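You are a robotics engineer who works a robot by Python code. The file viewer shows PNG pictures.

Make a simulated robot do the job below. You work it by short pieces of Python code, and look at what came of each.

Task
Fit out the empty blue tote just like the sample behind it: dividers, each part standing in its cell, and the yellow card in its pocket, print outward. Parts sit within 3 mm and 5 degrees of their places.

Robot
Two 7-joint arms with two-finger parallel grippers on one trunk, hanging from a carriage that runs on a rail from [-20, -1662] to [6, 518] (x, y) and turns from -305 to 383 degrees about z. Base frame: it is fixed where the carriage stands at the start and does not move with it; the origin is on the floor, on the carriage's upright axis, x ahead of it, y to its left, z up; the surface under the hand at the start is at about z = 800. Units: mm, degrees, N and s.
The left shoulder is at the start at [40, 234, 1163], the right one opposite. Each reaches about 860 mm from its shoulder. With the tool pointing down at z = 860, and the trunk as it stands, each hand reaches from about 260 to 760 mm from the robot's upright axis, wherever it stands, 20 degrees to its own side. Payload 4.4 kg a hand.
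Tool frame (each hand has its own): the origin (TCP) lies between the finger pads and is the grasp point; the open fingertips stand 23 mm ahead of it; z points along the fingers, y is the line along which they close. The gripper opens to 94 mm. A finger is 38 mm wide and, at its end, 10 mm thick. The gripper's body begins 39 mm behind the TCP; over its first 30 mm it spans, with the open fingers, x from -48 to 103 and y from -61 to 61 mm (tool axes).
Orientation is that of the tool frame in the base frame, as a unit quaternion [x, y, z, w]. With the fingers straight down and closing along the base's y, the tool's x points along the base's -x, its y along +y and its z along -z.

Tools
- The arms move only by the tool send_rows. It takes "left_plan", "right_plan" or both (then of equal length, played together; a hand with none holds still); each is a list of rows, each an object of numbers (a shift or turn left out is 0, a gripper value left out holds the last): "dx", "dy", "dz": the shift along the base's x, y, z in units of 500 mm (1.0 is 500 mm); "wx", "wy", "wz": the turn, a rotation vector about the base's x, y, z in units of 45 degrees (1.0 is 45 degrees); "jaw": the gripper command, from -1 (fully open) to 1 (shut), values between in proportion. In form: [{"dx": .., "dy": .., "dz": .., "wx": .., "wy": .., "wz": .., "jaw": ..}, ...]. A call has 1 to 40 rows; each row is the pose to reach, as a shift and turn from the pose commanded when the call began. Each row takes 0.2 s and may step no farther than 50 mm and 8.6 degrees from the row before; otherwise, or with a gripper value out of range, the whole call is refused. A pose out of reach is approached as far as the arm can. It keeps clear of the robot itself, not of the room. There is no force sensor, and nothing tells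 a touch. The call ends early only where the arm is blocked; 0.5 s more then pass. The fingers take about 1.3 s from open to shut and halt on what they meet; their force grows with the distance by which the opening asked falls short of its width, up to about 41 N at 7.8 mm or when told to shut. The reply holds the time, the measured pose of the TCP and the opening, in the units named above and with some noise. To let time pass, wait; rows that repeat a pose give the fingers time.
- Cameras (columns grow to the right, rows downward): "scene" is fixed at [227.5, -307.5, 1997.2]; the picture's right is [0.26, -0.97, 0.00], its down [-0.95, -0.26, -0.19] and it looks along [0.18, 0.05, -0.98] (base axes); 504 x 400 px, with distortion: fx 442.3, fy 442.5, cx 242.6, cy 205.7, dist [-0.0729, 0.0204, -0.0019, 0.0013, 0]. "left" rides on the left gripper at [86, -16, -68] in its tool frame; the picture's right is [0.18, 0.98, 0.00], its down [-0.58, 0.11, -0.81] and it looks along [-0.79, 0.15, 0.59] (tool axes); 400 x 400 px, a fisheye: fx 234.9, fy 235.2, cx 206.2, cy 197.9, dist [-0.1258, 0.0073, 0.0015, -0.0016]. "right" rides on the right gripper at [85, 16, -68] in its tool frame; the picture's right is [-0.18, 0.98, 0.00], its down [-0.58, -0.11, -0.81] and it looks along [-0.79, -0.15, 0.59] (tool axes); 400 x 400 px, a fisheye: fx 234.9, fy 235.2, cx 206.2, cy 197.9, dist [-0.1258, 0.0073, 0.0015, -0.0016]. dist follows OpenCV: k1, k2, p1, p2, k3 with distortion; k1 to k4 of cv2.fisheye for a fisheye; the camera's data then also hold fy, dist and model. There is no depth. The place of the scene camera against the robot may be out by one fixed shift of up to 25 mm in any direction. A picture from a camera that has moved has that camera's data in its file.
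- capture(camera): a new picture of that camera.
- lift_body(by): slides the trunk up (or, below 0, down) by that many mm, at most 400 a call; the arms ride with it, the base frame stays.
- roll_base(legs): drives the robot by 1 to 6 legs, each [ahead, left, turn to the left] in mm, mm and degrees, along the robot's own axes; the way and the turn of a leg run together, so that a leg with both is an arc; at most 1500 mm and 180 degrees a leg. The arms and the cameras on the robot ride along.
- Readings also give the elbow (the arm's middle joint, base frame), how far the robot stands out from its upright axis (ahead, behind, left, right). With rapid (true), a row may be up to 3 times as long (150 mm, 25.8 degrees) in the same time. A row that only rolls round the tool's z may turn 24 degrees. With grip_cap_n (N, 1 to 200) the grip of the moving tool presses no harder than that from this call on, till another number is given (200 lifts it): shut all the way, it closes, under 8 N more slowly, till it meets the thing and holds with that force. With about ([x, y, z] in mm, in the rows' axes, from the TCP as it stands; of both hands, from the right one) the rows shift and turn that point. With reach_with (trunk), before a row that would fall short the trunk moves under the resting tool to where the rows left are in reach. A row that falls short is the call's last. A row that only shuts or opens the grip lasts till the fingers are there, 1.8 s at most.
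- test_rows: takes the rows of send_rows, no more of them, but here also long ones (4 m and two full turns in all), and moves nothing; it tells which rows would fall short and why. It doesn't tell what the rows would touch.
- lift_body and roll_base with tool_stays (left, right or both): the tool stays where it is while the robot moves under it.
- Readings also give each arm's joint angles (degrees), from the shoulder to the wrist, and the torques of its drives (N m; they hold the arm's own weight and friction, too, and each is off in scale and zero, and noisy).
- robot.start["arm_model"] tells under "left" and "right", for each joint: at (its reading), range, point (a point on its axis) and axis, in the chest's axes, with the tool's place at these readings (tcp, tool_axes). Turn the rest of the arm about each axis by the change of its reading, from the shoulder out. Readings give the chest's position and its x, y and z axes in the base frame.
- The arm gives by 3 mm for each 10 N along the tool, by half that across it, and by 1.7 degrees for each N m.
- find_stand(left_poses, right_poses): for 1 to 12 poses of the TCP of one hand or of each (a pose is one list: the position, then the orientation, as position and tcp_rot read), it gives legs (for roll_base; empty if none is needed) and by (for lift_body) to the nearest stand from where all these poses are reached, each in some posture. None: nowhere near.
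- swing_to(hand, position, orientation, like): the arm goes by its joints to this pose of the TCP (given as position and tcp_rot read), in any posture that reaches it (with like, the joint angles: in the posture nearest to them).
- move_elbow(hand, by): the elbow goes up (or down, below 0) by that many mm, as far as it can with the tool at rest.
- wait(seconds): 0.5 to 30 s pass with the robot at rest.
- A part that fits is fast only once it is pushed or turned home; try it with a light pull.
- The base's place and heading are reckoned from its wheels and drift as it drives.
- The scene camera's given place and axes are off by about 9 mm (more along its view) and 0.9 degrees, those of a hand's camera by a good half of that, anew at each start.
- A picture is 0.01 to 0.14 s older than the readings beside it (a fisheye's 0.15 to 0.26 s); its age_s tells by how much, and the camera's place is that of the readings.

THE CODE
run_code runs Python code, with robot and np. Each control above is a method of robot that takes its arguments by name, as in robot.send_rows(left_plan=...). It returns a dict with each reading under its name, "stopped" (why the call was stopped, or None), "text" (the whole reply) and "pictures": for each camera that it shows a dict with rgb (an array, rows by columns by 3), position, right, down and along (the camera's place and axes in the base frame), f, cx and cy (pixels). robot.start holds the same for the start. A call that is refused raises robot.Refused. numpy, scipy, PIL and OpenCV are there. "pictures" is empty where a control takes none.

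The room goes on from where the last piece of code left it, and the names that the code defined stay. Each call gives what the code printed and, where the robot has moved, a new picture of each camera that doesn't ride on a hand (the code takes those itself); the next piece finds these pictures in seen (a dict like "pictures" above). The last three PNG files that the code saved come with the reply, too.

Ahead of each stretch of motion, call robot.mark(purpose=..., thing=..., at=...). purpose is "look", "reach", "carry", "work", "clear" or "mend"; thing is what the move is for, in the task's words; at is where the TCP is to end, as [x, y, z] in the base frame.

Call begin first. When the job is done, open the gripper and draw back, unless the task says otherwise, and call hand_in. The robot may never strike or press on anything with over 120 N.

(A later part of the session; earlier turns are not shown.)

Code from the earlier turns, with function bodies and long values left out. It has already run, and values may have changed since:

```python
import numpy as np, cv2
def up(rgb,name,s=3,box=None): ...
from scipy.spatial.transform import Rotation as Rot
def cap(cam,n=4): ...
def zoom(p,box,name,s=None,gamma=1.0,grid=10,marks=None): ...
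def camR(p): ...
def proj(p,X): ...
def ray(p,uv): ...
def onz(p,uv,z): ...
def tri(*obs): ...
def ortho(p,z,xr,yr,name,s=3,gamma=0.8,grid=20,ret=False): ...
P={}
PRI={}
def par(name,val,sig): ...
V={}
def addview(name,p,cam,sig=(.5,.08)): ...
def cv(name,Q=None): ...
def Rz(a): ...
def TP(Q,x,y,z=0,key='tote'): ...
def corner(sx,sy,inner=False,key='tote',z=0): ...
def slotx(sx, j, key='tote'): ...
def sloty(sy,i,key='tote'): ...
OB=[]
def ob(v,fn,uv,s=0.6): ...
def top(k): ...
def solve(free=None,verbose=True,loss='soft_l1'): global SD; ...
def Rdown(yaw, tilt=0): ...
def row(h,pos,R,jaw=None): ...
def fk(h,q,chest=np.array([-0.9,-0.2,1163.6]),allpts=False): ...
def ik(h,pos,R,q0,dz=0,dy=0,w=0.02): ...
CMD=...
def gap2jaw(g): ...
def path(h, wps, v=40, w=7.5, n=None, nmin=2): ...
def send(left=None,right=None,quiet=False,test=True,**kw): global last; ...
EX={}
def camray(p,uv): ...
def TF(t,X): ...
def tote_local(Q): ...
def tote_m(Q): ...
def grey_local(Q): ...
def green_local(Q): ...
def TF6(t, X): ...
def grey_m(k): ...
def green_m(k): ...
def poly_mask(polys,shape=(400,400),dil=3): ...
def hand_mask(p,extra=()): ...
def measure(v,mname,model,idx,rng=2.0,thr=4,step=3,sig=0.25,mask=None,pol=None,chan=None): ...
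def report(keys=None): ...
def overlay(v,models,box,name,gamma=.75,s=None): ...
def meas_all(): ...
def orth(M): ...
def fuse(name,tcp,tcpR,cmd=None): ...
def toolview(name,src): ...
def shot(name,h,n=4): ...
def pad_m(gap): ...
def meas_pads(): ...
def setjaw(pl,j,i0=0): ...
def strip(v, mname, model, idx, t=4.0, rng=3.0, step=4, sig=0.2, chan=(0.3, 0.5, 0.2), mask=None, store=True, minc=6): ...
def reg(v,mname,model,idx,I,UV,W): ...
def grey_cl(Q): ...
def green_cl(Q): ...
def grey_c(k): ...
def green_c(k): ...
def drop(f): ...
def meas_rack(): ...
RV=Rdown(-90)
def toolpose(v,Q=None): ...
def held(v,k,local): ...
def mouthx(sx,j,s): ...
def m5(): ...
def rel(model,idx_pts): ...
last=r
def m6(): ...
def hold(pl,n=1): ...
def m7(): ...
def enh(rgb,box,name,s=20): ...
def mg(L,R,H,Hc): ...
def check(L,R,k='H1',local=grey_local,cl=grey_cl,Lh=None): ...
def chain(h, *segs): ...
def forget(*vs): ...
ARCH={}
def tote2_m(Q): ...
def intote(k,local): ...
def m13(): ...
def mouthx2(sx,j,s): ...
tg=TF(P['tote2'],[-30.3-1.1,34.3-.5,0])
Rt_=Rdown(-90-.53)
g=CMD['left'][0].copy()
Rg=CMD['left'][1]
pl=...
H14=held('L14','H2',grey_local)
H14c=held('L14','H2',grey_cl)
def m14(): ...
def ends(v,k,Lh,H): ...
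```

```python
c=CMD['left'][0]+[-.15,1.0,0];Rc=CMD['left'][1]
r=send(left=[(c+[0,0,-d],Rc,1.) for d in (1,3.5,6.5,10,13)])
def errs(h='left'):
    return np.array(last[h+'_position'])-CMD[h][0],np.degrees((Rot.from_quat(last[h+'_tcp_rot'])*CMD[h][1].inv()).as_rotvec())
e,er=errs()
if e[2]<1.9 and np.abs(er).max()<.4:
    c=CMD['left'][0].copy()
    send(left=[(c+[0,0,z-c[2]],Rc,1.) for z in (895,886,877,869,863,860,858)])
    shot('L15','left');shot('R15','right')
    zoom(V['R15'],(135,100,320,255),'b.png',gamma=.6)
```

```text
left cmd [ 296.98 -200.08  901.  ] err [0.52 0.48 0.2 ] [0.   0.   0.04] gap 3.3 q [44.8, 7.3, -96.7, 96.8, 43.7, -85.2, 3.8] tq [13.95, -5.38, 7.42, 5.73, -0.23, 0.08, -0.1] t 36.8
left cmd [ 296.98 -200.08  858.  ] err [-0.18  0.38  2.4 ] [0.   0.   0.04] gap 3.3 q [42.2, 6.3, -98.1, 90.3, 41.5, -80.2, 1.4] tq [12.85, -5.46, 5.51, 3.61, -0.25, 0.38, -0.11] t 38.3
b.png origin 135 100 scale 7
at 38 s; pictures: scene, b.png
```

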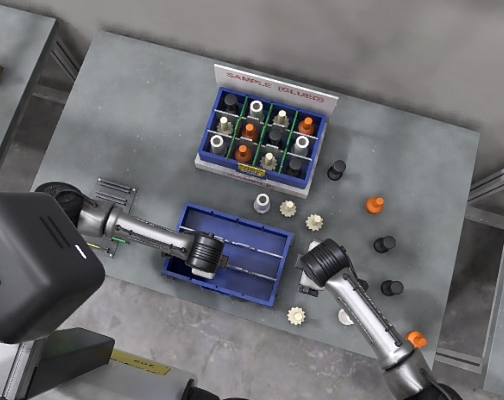

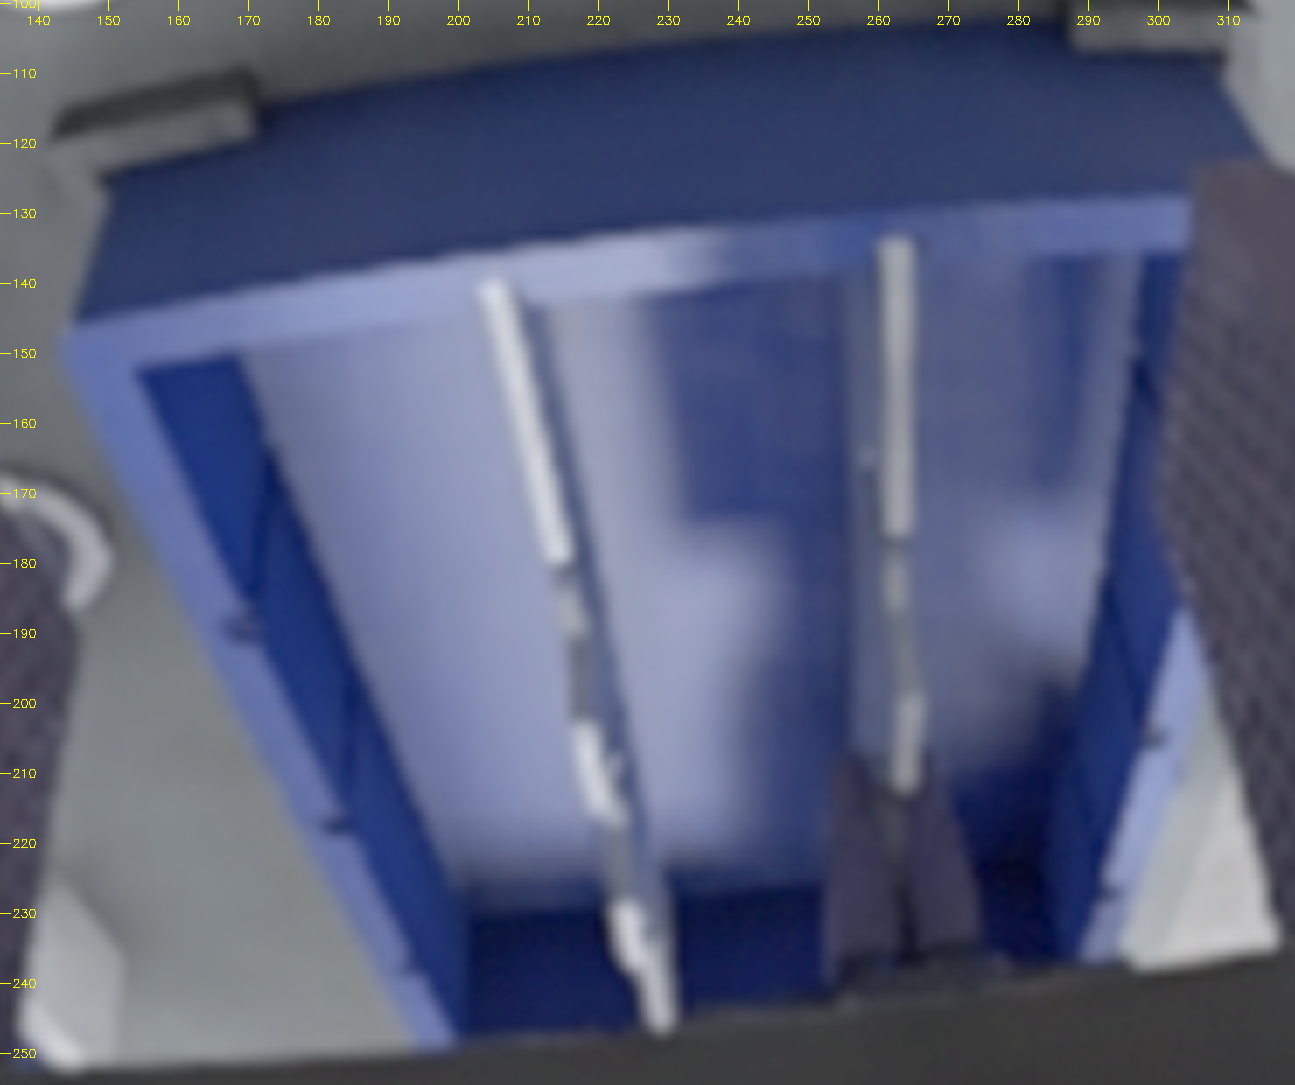

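```python
drop(lambda k:k[1] in ('E1','E2','E3') and k[0] in ('L2','L3'))
P['ed'][0]=92.6;P['ed'][2]=47
for k in ('E1','E2','E3'):P[k][1]=123.2
P['E1'][1]=122.7
def mgreen():
    strip('L13','E1c',green_c('E1'),[0],rng=4);strip('L13','E2c',green_c('E2'),[0],rng=4);strip('L4','E1c',green_c('E1'),[0],rng=4)
    measure('L13','E1',green_m('E1'),[6,14,16],rng=3,thr=2);measure('L13','E2',green_m('E2'),[6,14,10],rng=3,thr=2);measure('L13','E3',green_m('E3'),[14,10],rng=3,thr=2)
    measure('L4','E1',green_m('E1'),[6,14,10],rng=3,thr=2);measure('L4','E2',green_m('E2'),[14,10],rng=3,thr=2)
    measure('L3','E1',green_m('E1'),[6,7,9,10,14],rng=3);measure('L3','E2',green_m('E2'),[6,7,9,10,14],rng=3);measure('L3','E3',green_m('E3'),[7,10,14],rng=3)
    measure('L2','E1',green_m('E1'),[7,9,10,14],rng=2);measure('L2','E2',green_m('E2'),[10,14],rng=2);measure('L2','E3',green_m('E3'),[9,10,14],rng=2)
    measure('L13','D2',grey_m('D2'),[10],rng=3)
mgreen();solve(verbose=False);mgreen();solve(verbose=['ed','E1','E2','E3','D2','v_L13','v_L4','v_L3','tote2']);report(['L13','L4','L3','L2'])
overlay('L13',[green_m('E1'),green_m('E2'),green_m('E3')],(20,20,200,240),'a.png')
overlay('L3',[green_m('E1'),green_m('E2'),green_m('E3')],(10,10,160,225),'b.png')
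```

```text
rms 0.6422607585525671 4615
ed [91.41  3.9  47.59 30.99 18.  ] +- [0.4  0.09 0.46 1.07 0.22]
D2 [386.51 123.71 849.56  -0.57  -0.19  -0.01] +- [0.28 0.38 0.64 0.06 0.23 0.05]
E1 [351.91 123.8  850.36  -0.62  -0.27  -0.01] +- [0.3  0.51 0.57 0.09 0.18 0.05]
E2 [316.76 123.69 849.16  -0.56  -0.32   0.01] +- [0.36 0.52 0.61 0.13 0.27 0.05]
E3 [281.73 123.91 848.78  -0.66   0.67  -0.01] +- [0.43 0.53 0.64 0.2  0.37 0.05]
v_L3 [-0.93 -0.3   0.71 -0.01 -0.54  0.14] +- [0.39 0.47 0.42 0.14 0.12 0.08]
v_L4 [-0.14 -0.07 -0.23  0.03 -0.07  0.03] +- [0.3  0.33 0.35 0.08 0.09 0.07]
v_L13 [ 0.14 -0.23 -0.    0.02  0.13  0.08] +- [0.3  0.33 0.34 0.08 0.1  0.07]
tote2 [ 327.89 -235.15  854.32   -0.56] +- [0.24 0.28 0.45 0.06]
('L2', 'D1c') 0:-0.08(13) 1:0.10(6) 2:-0.03(5) 3:-0.04(3)
('L2', 'D1') 9:0.47(1) 10:1.14(1) 17:0.00(1) 19:0.19(1)
('L2', 'D2c') 0:0.05(13) 1:-0.10(6) 2:0.03(5) 3:-0.02(3)
('L2', 'D2') 9:0.05(1) 10:0.15(1) 17:0.23(1) 19:-0.31(1)
('L2', 'E1c') 0:-0.04(13) 2:0.02(3)
('L2', 'E2c') 0:0.06(13) 2:0.20(3)
('L2', 'E3c') 0:-0.03(11) 2:-0.04(2)
('L3', 'D1c') 0:0.12(15) 2:-0.05(8)
('L3', 'D1') 10:-0.97(1) 11:0.06(1) 17:0.08(1)
('L3', 'D2c') 0:-0.03(13) 2:-0.19(8)
('L3', 'D2') 10:-0.03(1) 11:0.02(1) 17:0.12(1)
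('L3', 'E1c') 0:0.01(21) 2:0.09(4)
('L3', 'E2c') 0:0.02(19) 2:0.01(4)
('L3', 'E3c') 0:0.19(13) 2:0.03(4)
('L4', 'D2c') 0:-0.01(21) 2:0.24(7)
('L4', 'E1c') 0:-0.16(26)
('L4', 'D2') 10:0.06(1) 11:-0.53(1)
('L4', 'D1') 10:-0.14(1)
('L13', 'E1c') 0:0.09(29)
('L13', 'E2c') 0:-0.17(26)
('L13', 'E1') 6:-0.18(1) 14:-0.05(7) 16:0.21(7)
('L13', 'E2') 6:-2.12(1) 10:-0.23(19) 14:0.17(12)
('L13', 'E3') 10:0.43(17) 14:-0.06(14)
('L4', 'E1') 6:-2.60(1) 10:-0.28(19) 14:0.18(12)
('L4', 'E2') 10:0.29(17) 14:-0.10(14)
('L3', 'E1') 6:-1.34(1) 7:-0.35(1) 9:-0.73(1) 10:0.23(15) 14:0.07(6)
('L3', 'E2') 6:-1.62(1) 9:0.43(1) 10:0.35(14) 14:0.03(9)
('L3', 'E3') 10:-1.38(13) 14:0.17(5)
('L2', 'E1') 7:0.17(1) 9:0.28(1) 10:-0.03(9) 14:-0.15(3)
('L2', 'E2') 10:-0.10(10) 14:-0.03(4)
('L2', 'E3') 9:-0.02(1) 10:0.26(10) 14:-0.11(5)
('L13', 'D2') 10:0.18(1)
a.png origin 20 20 scale 5
b.png origin 10 10 scale 5
at 38 s; pictures: a.png, b.png
```

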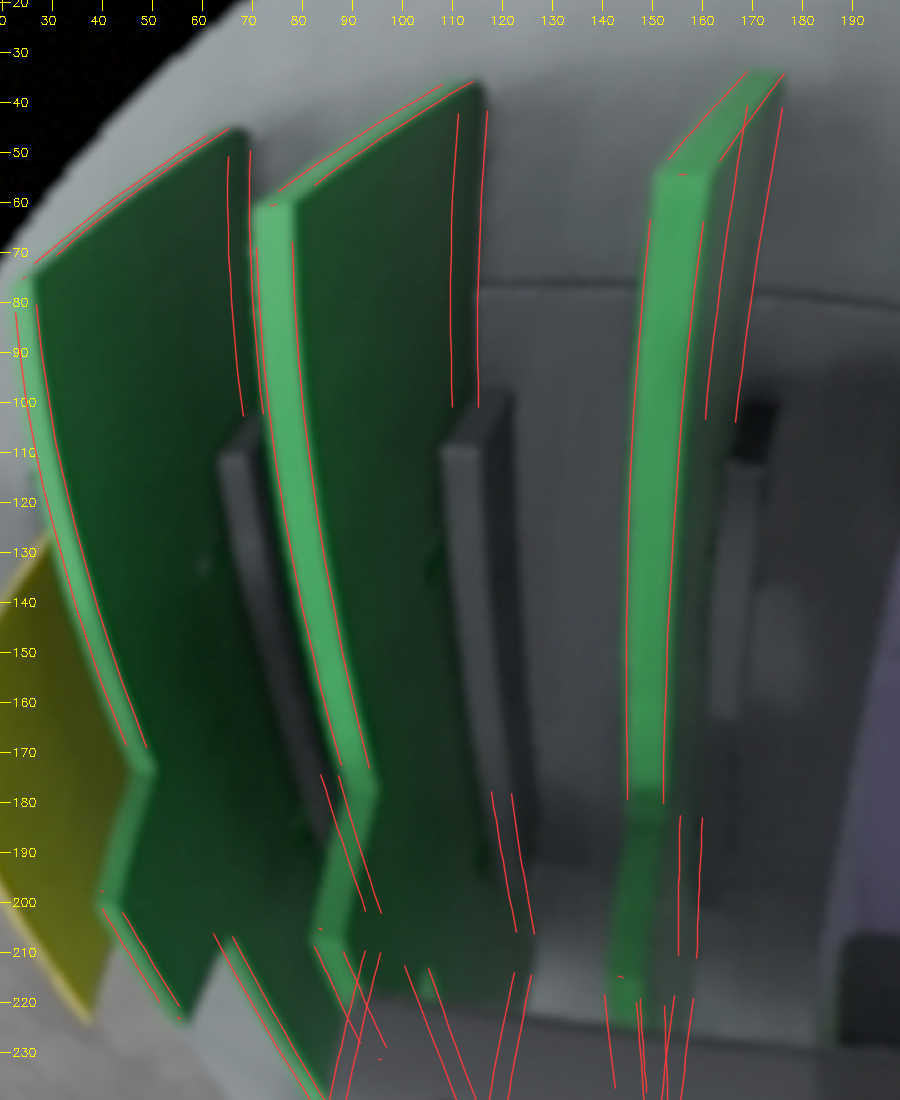

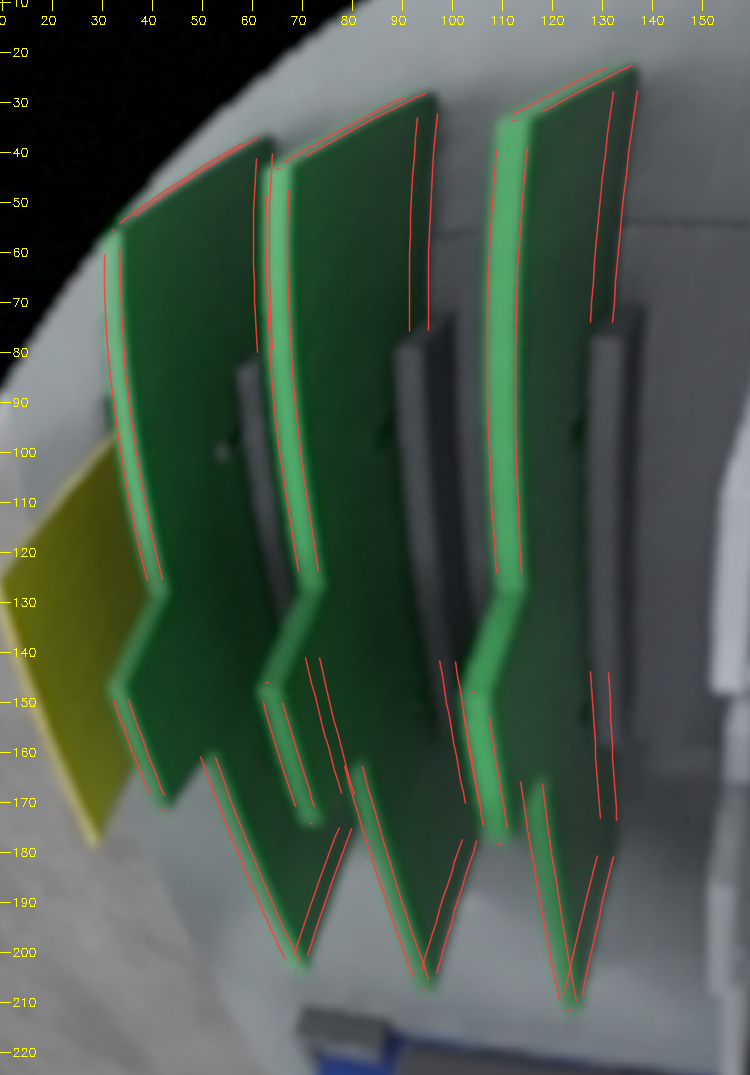

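```python
J20=gap2jaw(20)
def release_left(thing,up=(3,3,10,28,48)):
    c=CMD['left'][0].copy();Rc=CMD['left'][1]
    robot.mark(purpose='clear',thing=thing,at=[c[0],c[1],c[2]+up[-1]])
    send(left=[(c+[0,0,2.5],Rc,1.),(c+[0,0,2.5],Rc,J20)]+[(c+[0,0,u],Rc,J20) for u in up[2:]],quiet=True)
def grab_green(k):
    g=np.array([P[k][0]+.1,123.4,859.]);Rg=Rdown(-90+P[k][3]);c=CMD['left'][0].copy();print(g)
    robot.mark(purpose='reach',thing='green divider',at=list(g))
    w=np.degrees((Rg*CMD['left'][1].inv()).as_rotvec());Rm=lambda f:Rot.from_rotvec(np.radians(w*f))*CMD['left'][1]
    R1_=Rm(.3)
    pl=chain('left',lambda:path('left',[(c+(g-c)*[.25,.25,0]+[0,0,16],R1_,None),(g+[0,-35,60],Rg,None),(g+[0,0,42],Rg,None)],v=42),lambda:path('left',[(g,Rg,None)],v=18),[(g,Rg,1.)])
    send(left=pl)
release_left('grey divider');grab_green('E1')
shot('L16','left');shot('R16','right');addview('S16',cap('scene',8),'scene')
overlay('L16',[green_m('E1'),green_m('E2'),green_m('E3')],(0,0,310,240),'a.png')
```

```text
[352.01 123.4  859.  ]
left cmd [352.01 123.4  859.  ] err [ 0.39 -0.9   0.6 ] [0.   0.   0.13] gap 3.5 q [45.7, 49.6, -96.4, 104.8, 47.7, -61.9, -22.6] tq [13.14, 6.25, 6.57, 3.7, -0.07, 0.08, -0.09] t 44.4
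a.png origin 0 0 scale 4
at 44 s; pictures: scene, a.png
```

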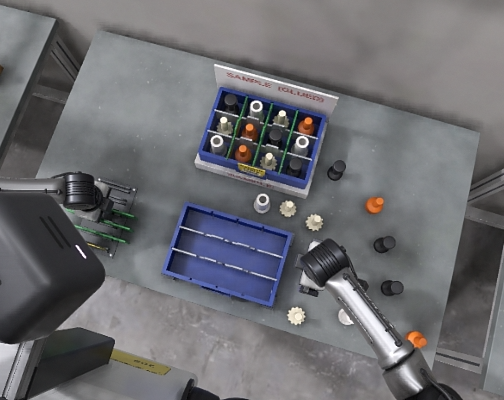

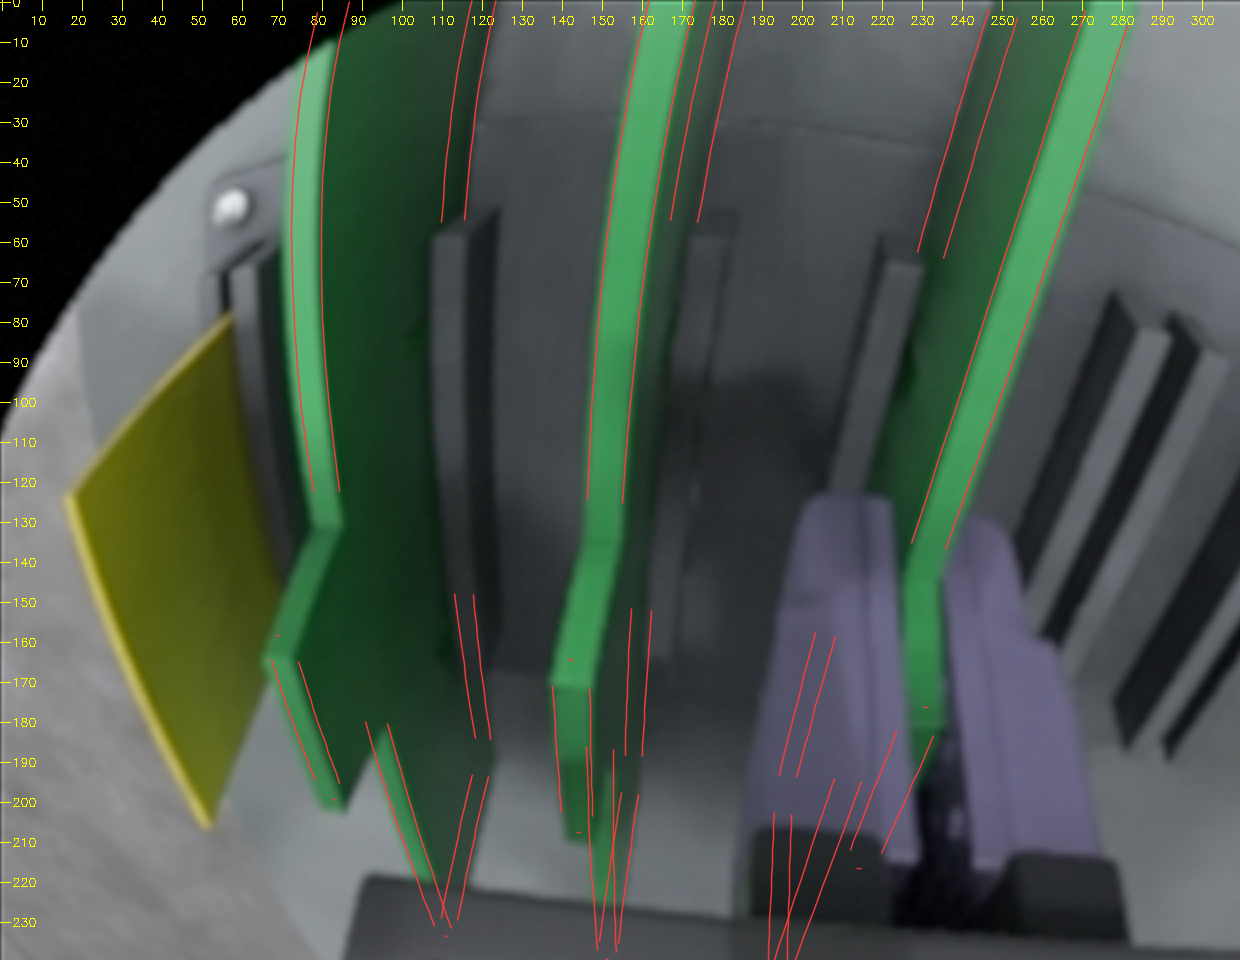

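```python
par('tb',[20],3)
_gl=green_local
def green_local(Q):
    S=_gl(Q);b=Q['tb'][0]
    return np.concatenate([S,np.array([[[-.3,b,0],[.3,b,0]],[[-.3,-b,0],[.3,-b,0]]])]) #18,19 tab base
P['ed'][3]=27.5
par('G2',[-30.2,.7,-3,0,0,0],[2,.7,2,.15,.4,.03]);V['S16']['mask']=V['S13']['mask']
EX['px2']=lambda Q,C:np.array([(-Q['G2'][0]-Q['dim'][4]/2)/.25,(Q['G2'][2]+Q['dim'][7]-Q['gd'][2])/.1])
EX['px']=lambda Q,C:np.array([(Q['G1'][0]-Q['dim'][4]/2)/.25,(Q['G1'][2]+Q['dim'][7]-Q['gd'][2])/.1])
drop(lambda k:k[1] in ('E1','E2','E3') and k[0] in ('L2','L3','L4','L13'))
def mgreen():
    measure('L13','E1',green_m('E1'),[6,14,16,18],rng=3,thr=2);measure('L13','E2',green_m('E2'),[14,10],rng=3,thr=2);measure('L13','E3',green_m('E3'),[14,10],rng=3,thr=2)
    measure('L4','E1',green_m('E1'),[14,10],rng=3,thr=2);measure('L4','E2',green_m('E2'),[14,10],rng=3,thr=2)
    measure('L3','E1',green_m('E1'),[7,9,10,14],rng=3);measure('L3','E2',green_m('E2'),[7,9,10,14],rng=3);measure('L3','E3',green_m('E3'),[7,14],rng=3)
    measure('L2','E1',green_m('E1'),[7,9,10,14],rng=2);measure('L2','E2',green_m('E2'),[10,14],rng=2);measure('L2','E3',green_m('E3'),[9,10,14],rng=2)
    strip('L16','E2c',green_c('E2'),[0,2],rng=4);strip('L16','E3c',green_c('E3'),[0,2],rng=4)
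    measure('L16','E2',green_m('E2'),[8,9,18],rng=4,thr=1.5);measure('L16','E3',green_m('E3'),[9,10,18],rng=4,thr=2);measure('L16','E1',green_m('E1'),[8,18],rng=4,thr=1.5)
    measure('S16','tote',tote2_m,[0,1,2,3,4,5,6,7,12,13,14,18],rng=1.2,sig=.2)
    measure('R16','tote',tote2_m,[0,1,3,4,5,6,7,8,9,10,20],rng=2)
    for k in ('G1','G2'):
        strip('S16',k+'c',intote(k,grey_cl),[0,1],chan=(1,0,0),rng=1.5);strip('R16',k+'c',intote(k,grey_cl),[1,2,3],chan=(1,0,0),rng=2)
        measure('R16',k,intote(k,grey_local),[15],rng=2,sig=.4)
mgreen();solve(verbose=False);mgreen();solve(verbose=['ed','tb','E1','E2','E3','v_L16','tote2','dim','G1','G2']);report(['L16','S16','R16'])
p4,R4=toolpose('L16');h0=(R4*RV.inv()).inv().apply(P['E1'][:3]-p4);print('in hand',h0)
overlay('L16',[green_m('E1'),green_m('E2'),green_m('E3')],(50,90,260,240),'a.png')
```

```text
rms 0.6439675696971913 5100
dim [ 98.62 148.04  88.27 137.57  60.27  70.5    4.62  49.97] +- [0.11 0.15 0.1  0.16 0.36 0.21 0.18 0.11]
ed [91.75  3.87 48.34 29.01 18.4 ] +- [0.32 0.1  0.38 0.4  0.19]
E1 [351.82 123.24 850.55  -0.62   0.02   0.  ] +- [0.26 0.41 0.54 0.09 0.15 0.05]
E2 [317.   123.29 849.96  -0.52   0.16   0.01] +- [0.29 0.41 0.54 0.1  0.2  0.05]
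E3 [282.15 123.75 850.01  -0.69   0.43  -0.01] +- [0.36 0.43 0.58 0.16 0.25 0.05]
tote2 [ 327.97 -235.13  854.32   -0.57] +- [0.21 0.26 0.44 0.05]
G1 [30.29  0.67 -3.21 -0.04  0.19  0.  ] +- [0.1  0.26 0.25 0.04 0.14 0.03]
v_L16 [ 0.04  0.   -0.67  0.07  0.02 -0.  ] +- [0.28 0.38 0.37 0.09 0.08 0.07]
tb [18.19] +- [0.34]
G2 [-30.11   0.3   -3.2   -0.     0.06   0.  ] +- [0.14 0.67 0.28 0.08 0.35 0.03]
('L16', 'E2c') 0:-0.09(32) 2:0.17(2)
('L16', 'E3c') 0:0.07(23) 2:-3.70(1)
('L16', 'E2') 8:0.18(1) 9:-0.09(1) 18:-0.32(1)
('L16', 'E3') 10:0.12(18) 18:0.27(1)
('L16', 'E1') 8:-0.14(1) 18:0.09(1)
('S16', 'tote') 0:-0.04(36) 1:0.04(37) 2:0.02(23) 3:0.04(24) 4:0.02(6) 5:-0.00(7) 6:0.01(7) 7:0.05(6) 12:-0.02(5) 13:-0.03(5) 14:-0.02(5) 18:0.02(31)
('R16', 'tote') 0:0.07(30) 1:-0.08(15) 3:-0.08(52) 4:-0.08(10) 5:-0.05(8) 6:0.04(6) 9:0.01(8) 10:0.01(6) 20:0.01(23)
('S16', 'G1c') 0:0.00(5) 1:-0.05(6)
('R16', 'G1c') 1:0.02(9) 2:0.20(1) 3:0.08(2)
('R16', 'G1') 15:0.91(1)
('S16', 'G2c') 0:0.00(5) 1:0.03(6)
('R16', 'G2c') 1:0.00(9) 2:-0.10(1) 3:-0.08(2)
('R16', 'G2') 15:0.69(1)
in hand [-0.26  0.32 -8.44]
a.png origin 50 90 scale 6
at 44 s; pictures: a.png
```

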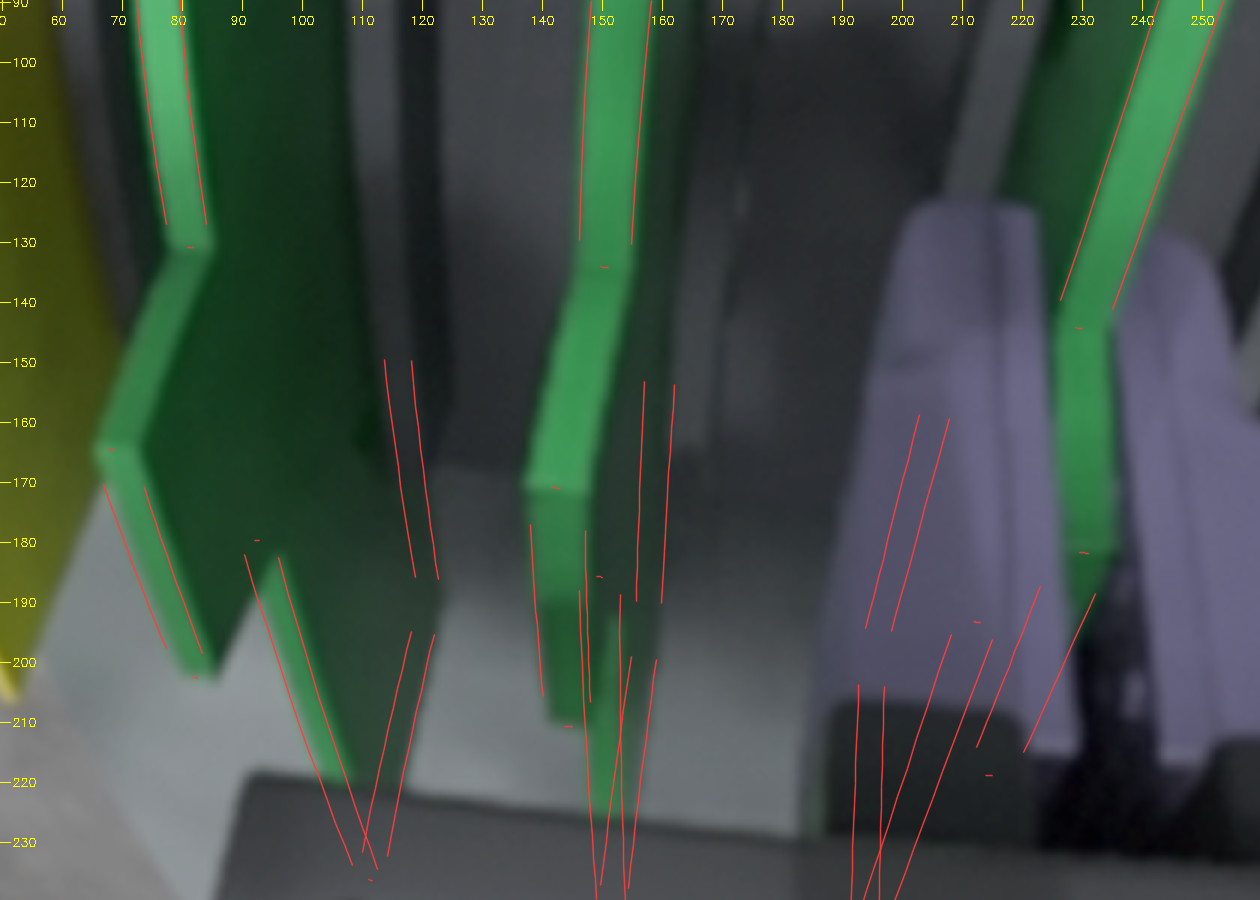

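```python
def carry_green(j,off=(-.5,-.8),yaw=-.57,zh=913.3):
    tg=TF(P['tote2'],[off[0],j*P['dim'][5]+off[1],0]);Rt_=Rdown(yaw);print(tg)
    g=CMD['left'][0].copy();Rg=CMD['left'][1]
    robot.mark(purpose='carry',thing='green divider',at=[tg[0],tg[1],859])
    mid=(g+tg)/2
    pl=chain('left',lambda:path('left',[(g+[0,0,28],Rg,None)],v=16),lambda:path('left',[(g+[0,-15,76],Rg,None),([mid[0]*.3+tg[0]*.7,mid[1],946],Rdown(-42),None),([tg[0],tg[1]+12,940],Rt_,None),([tg[0],tg[1],928],Rt_,None)],v=40),
       [(np.array([tg[0],tg[1],z]),Rt_,1.) for z in (920,zh+1.5,zh,zh,zh)])
    send(left=pl)
carry_green(-1)
shot('L17','left');shot('R17','right');addview('S17',cap('scene',6),'scene')
par('K1',[.3,.32,-8.8,.11,.14,0],[.2,.4,.5,.08,.2,.3])
H17=held('L17','K1',green_local)
overlay('L17',[H17,tote2_m,intote('G1',grey_local),intote('G2',grey_local)],(20,0,400,240),'a.png',gamma=.6)
overlay('R17',[H17,tote2_m],(135,110,330,255),'b.png',gamma=.6)
```

```text
[ 326.76 -306.42  854.32]
left cmd [ 326.76 -306.42  913.3 ] err [-0.06  0.02  0.1 ] [-0.23  0.    0.23] gap 3.5 q [35.1, -9.7, -79.9, 76.6, 32.9, -92.2, 79.2] tq [12.25, -11.42, 4.84, 6.5, -0.08, 0.12, -0.03] t 49.8
a.png origin 20 0 scale 3
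b.png origin 135 110 scale 7
at 50 s; pictures: scene, a.png, b.png
```

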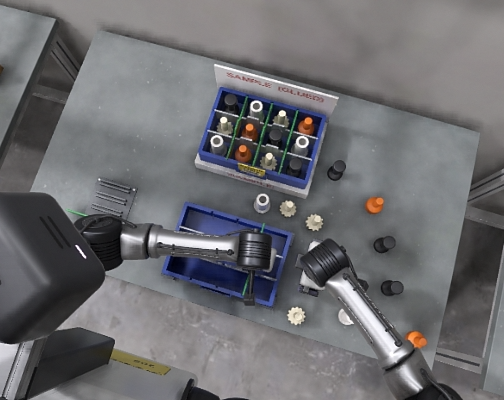

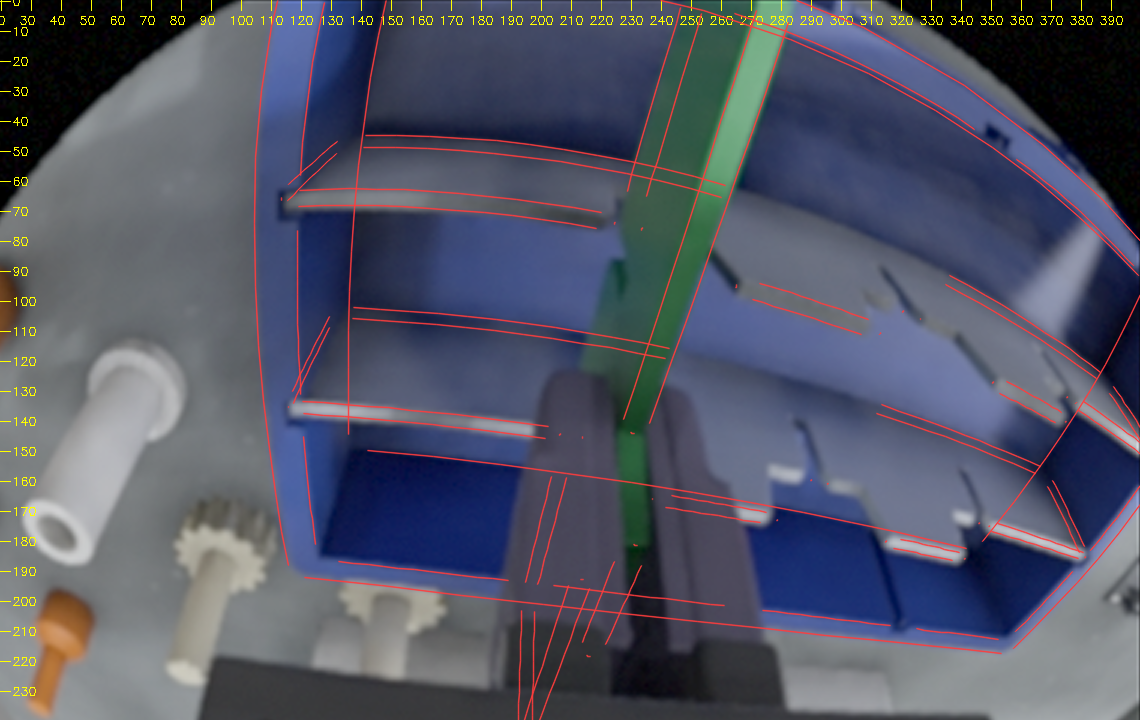

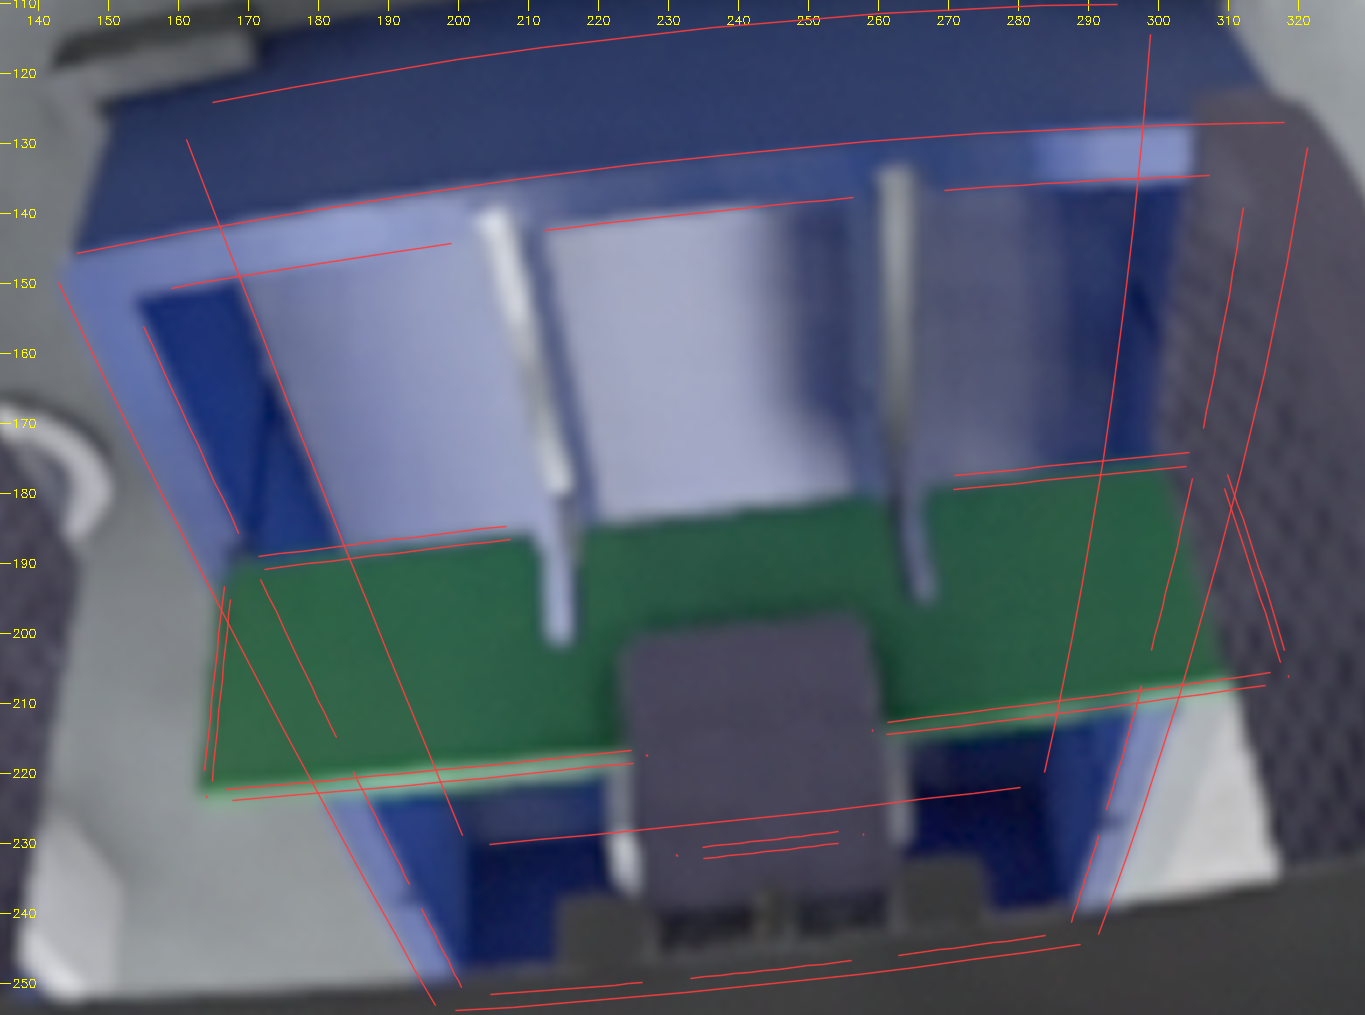

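```python
par('nw2',[4.8],1)
_gl2=green_local
def green_local(Q):
    S=_gl2(Q);H=Q['ed'][2];c=Q['dim'][4]/2;w=Q['nw2'][0]/2;t=Q['ed'][1]/2
    # 20-23: notch sides as seen from the -x face (outer side on that face, inner side on the far face)
    return np.concatenate([S,np.array([[[sx*t,s*(c+o*w),-H+6],[sx*t,s*(c+o*w),-H+20]] for s in (1,-1) for o,sx in ((1,-1),(-1,1))])])
V['S17']['mask']=poly_mask([[(60,205),(280,225),(282,275),(240,275),(60,262)],[(245,270),(260,270),(260,310),(243,310)],[(297,235),(350,235),(350,300),(295,300)]],(400,504),1)
def mgr(L,R,k,j):
    H=held(L,k,green_local);Hc=held(L,k,green_cl)
    measure(L,'tote',tote2_m,[0,2,3,4,5,6,7,12,13,14,15,16,17,18,20,21,8,9,10,11],rng=2,mask=gmask(L))
    for g_ in ('G1','G2'): strip(L,g_+'c',intote(g_,grey_cl),[0,1,2,3],chan=(1,0,0),rng=2,mask=gmask(L))
    measure(R,'tote',tote2_m,[0,1,3,4,5,6,8,9,10],rng=2,mask=gmask(R))
    measure(L,'H',H,[0,2,12,8,18],rng=3,thr=2)
    measure(R,'H',H,[12,13,17,20,21,22,23],rng=2.5,thr=2)
    strip(R,'Hc',Hc,[0,1],chan=(1,.3,-1),rng=2,minc=3)
    return H
def gmask(v):
    if 'gm' not in V[v]:
        a=cv2.GaussianBlur(V[v]['rgb'],(0,0),1).astype(float);g=((a[...,1]>a[...,0]+12)&(a[...,1]>a[...,2]+4)).astype(np.uint8)
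        V[v]['gm']=hand_mask(V[v])|(cv2.dilate(g,np.ones((7,7),np.uint8))>0)
    return V[v]['gm']
def fitgreen(L,R,k,j,free=None):
    for _ in range(2): H=mgr(L,R,k,j);solve(free=free,verbose=False)
    for kk in (k,'v_'+L,'v_'+R,'ed','nw2','dim','tote2','G1','G2'): print(kk,P[kk])
    report([L,R]);print(ends(L,k,P['ed'][0],P['ed'][2]));print(toolpose(L)[0]-V[L]['cmd'][0],np.degrees((toolpose(L)[1]*V[L]['cmd'][1].inv()).as_rotvec()));return H
H17=fitgreen('L17','R17','K1',-1)
overlay('L17',[H17,tote2_m,intote('G1',grey_local),intote('G2',grey_local)],(190,0,400,200),'a.png',gamma=.6)
overlay('R17',[H17,tote2_m],(155,160,320,235),'b.png',gamma=.6)
```

```text
K1 [ 0.11 -0.38 -8.86  0.03  0.17  0.01]
v_L17 [-0.55  0.07  0.62 -0.   -0.06 -0.02]
v_R17 [-0.03 -0.14 -0.11  0.01 -0.04  0.03]
ed [92.13  3.89 47.69 29.17 18.17]
nw2 [3.54]
dim [ 98.62 147.92  88.28 137.62  62.05  70.6    4.61  49.99]
tote2 [ 328.   -235.19  854.19   -0.58]
G1 [30.28  0.82 -2.75  0.    0.11 -0.01]
G2 [-30.06   0.23  -2.7    0.08  -0.16  -0.  ]
('L17', 'tote') 0:-0.27(39) 2:-0.26(20) 3:-0.22(62) 4:-0.08(18) 6:-0.07(14) 7:-0.19(9) 9:-0.25(23) 10:0.21(17) 13:-0.11(7) 14:-0.01(8) 15:0.20(18) 16:0.13(18) 17:-0.11(11) 18:-0.12(45) 20:0.86(10) 21:-0.07(13)
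('L17', 'G1c') 0:-0.06(7) 1:-0.11(19) 2:0.15(5) 3:-0.01(3)
('L17', 'G2c') 0:-0.00(5) 1:-0.21(17) 2:0.11(5) 3:1.14(1)
('R17', 'tote') 0:-0.06(17) 1:0.10(9) 3:-0.06(46) 4:-0.15(10) 6:-0.05(4) 10:-0.01(4)
('L17', 'H') 0:-0.06(47) 2:-0.01(44) 8:-0.15(1) 12:-0.11(21) 18:-0.04(1)
('R17', 'H') 12:0.06(10) 13:-0.08(12) 17:-0.13(8) 20:0.05(3) 21:-0.27(3) 22:0.25(3) 23:0.06(3)
('R17', 'Hc') 0:0.15(10) 1:0.08(13)
[[-91.81 -71.37   3.02]
 [ 92.46 -70.97   3.43]
 [-91.91 -71.05  50.71]
 [ 92.35 -70.65  51.12]]
[0.35 0.31 0.67] [-0.22 -0.14  0.09]
a.png origin 190 0 scale 6
b.png origin 155 160 scale 8
at 50 s; pictures: a.png, b.png
```

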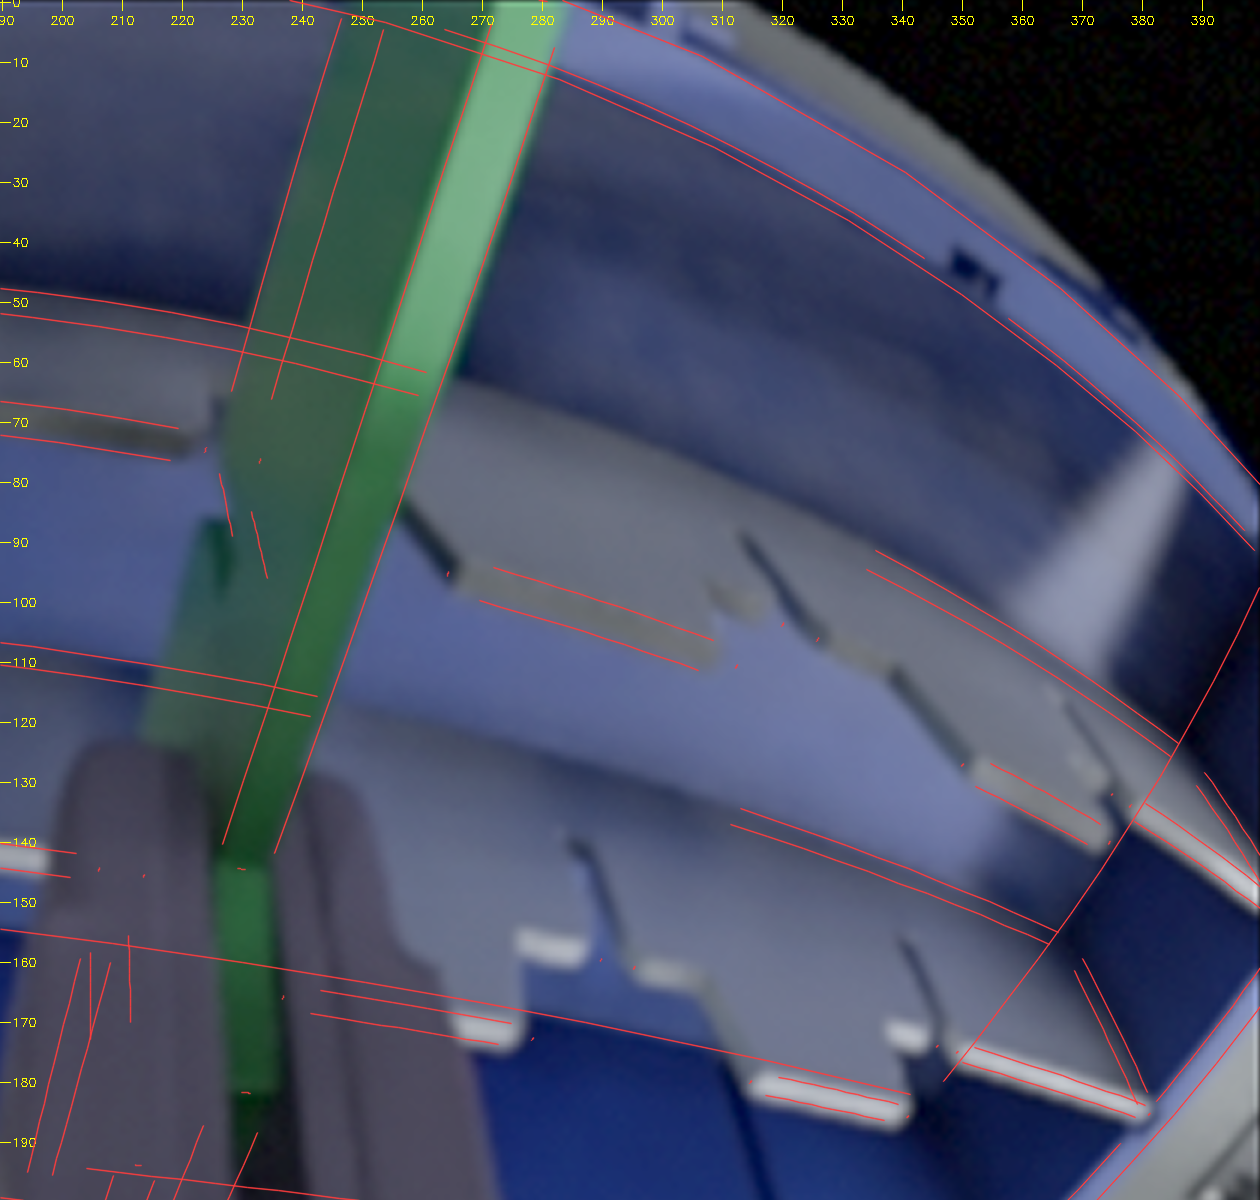

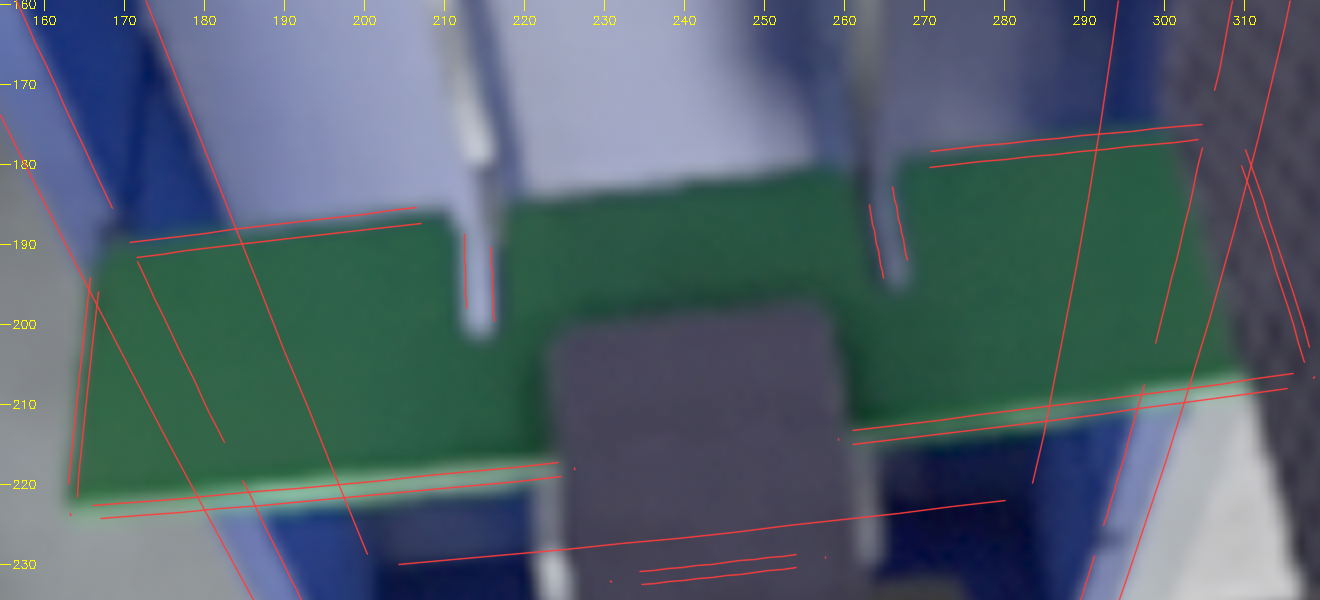

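```python
par('np2',[30.2],1.)
def green_local(Q):
    S=_gl2(Q);H=Q['ed'][2];c=Q['np2'][0];w=Q['nw2'][0]/2;t=Q['ed'][1]/2
    return np.concatenate([S,np.array([[[sx*t,s*(c+o*w),-H+6],[sx*t,s*(c+o*w),-H+20]] for s in (1,-1) for o,sx in ((1,1),(-1,-1))])])
def mn():
    measure('L17','G1n',intote('G1',grey_local),[10,11,12,13],rng=2.5,thr=2,sig=.25,chan=(1,0,0))
    measure('L17','G2n',intote('G2',grey_local),[10,12,15],rng=2.5,thr=2,sig=.25,chan=(1,0,0))
mn();H17=fitgreen('L17','R17','K1',-1);print(P['np2'],P['gd'])
p=cv('L17');mk=[proj(p,mouthx2(sx,j,s)(P)) for sx in (1,-1) for j in (0,1) for s in (1,-1)]
zoom(p,(335,30,370,62),'a.png',gamma=.6,marks=mk,s=25)
mk+=[proj(p,S.mean(0)) for k in ('G1','G2') for S in intote(k,grey_local)(P)[8:20]]
zoom(p,(270,85,400,220),'b.png',gamma=.6,marks=mk)
zoom(p,(205,55,250,100),'c.png',gamma=.6,marks=mk,s=20)
```

```text
K1 [ 0.12 -0.38 -8.89  0.03  0.14  0.  ]
v_L17 [-0.56  0.13  0.57  0.   -0.06 -0.02]
v_R17 [-0.04 -0.23  0.01 -0.   -0.04  0.03]
ed [92.2   3.89 47.77 29.17 18.19]
nw2 [4.53]
dim [ 98.63 147.94  88.29 137.62  60.19  70.44   4.58  50.  ]
tote2 [ 328.03 -235.12  854.14   -0.58]
G1 [30.25  0.52 -2.75  0.01  0.09 -0.02]
G2 [-30.05   1.47  -2.71   0.09   0.    -0.01]
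('L17', 'tote') 0:-0.27(39) 2:-0.27(20) 3:-0.24(62) 4:-0.10(18) 6:-0.07(14) 7:-0.19(9) 9:-0.26(23) 10:0.21(17) 13:-0.12(7) 14:-0.03(9) 15:0.18(19) 16:0.14(18) 17:-0.11(12) 18:-0.11(45) 20:0.84(10) 21:-0.07(13)
('L17', 'G1c') 0:0.01(7) 1:-0.09(19) 2:0.12(5) 3:0.02(2)
('L17', 'G2c') 0:-0.03(5) 1:-0.15(17) 2:0.03(5)
('R17', 'tote') 0:-0.06(17) 1:0.09(8) 3:0.00(46) 4:-0.12(10) 6:-0.04(4) 10:-0.03(4)
('L17', 'H') 0:-0.07(47) 2:-0.00(44) 8:-0.14(1) 12:-0.12(21) 18:-0.03(1)
('R17', 'H') 12:0.07(10) 13:-0.08(12) 17:-0.15(8) 20:0.07(3) 21:-0.07(3) 22:0.09(3) 23:-0.07(3)
('R17', 'Hc') 0:0.16(10) 1:0.05(13)
('L17', 'G1n') 10:-0.10(1) 11:1.32(1) 12:-1.03(1) 13:2.06(1)
('L17', 'G2n') 10:0.10(1) 12:-0.34(1) 15:-0.09(1)
[[-91.89 -71.34   2.91]
 [ 92.5  -70.94   3.36]
 [-92.01 -71.04  50.68]
 [ 92.39 -70.64  51.12]]
[0.35 0.37 0.63] [-0.22 -0.14  0.08]
[31.26] [143.04   4.1   47.28   6.03  33.22  17.9   34.61]
a.png origin 335 30 scale 25
b.png origin 270 85 scale 8
c.png origin 205 55 scale 20
at 50 s; pictures: a.png, b.png, c.png
```

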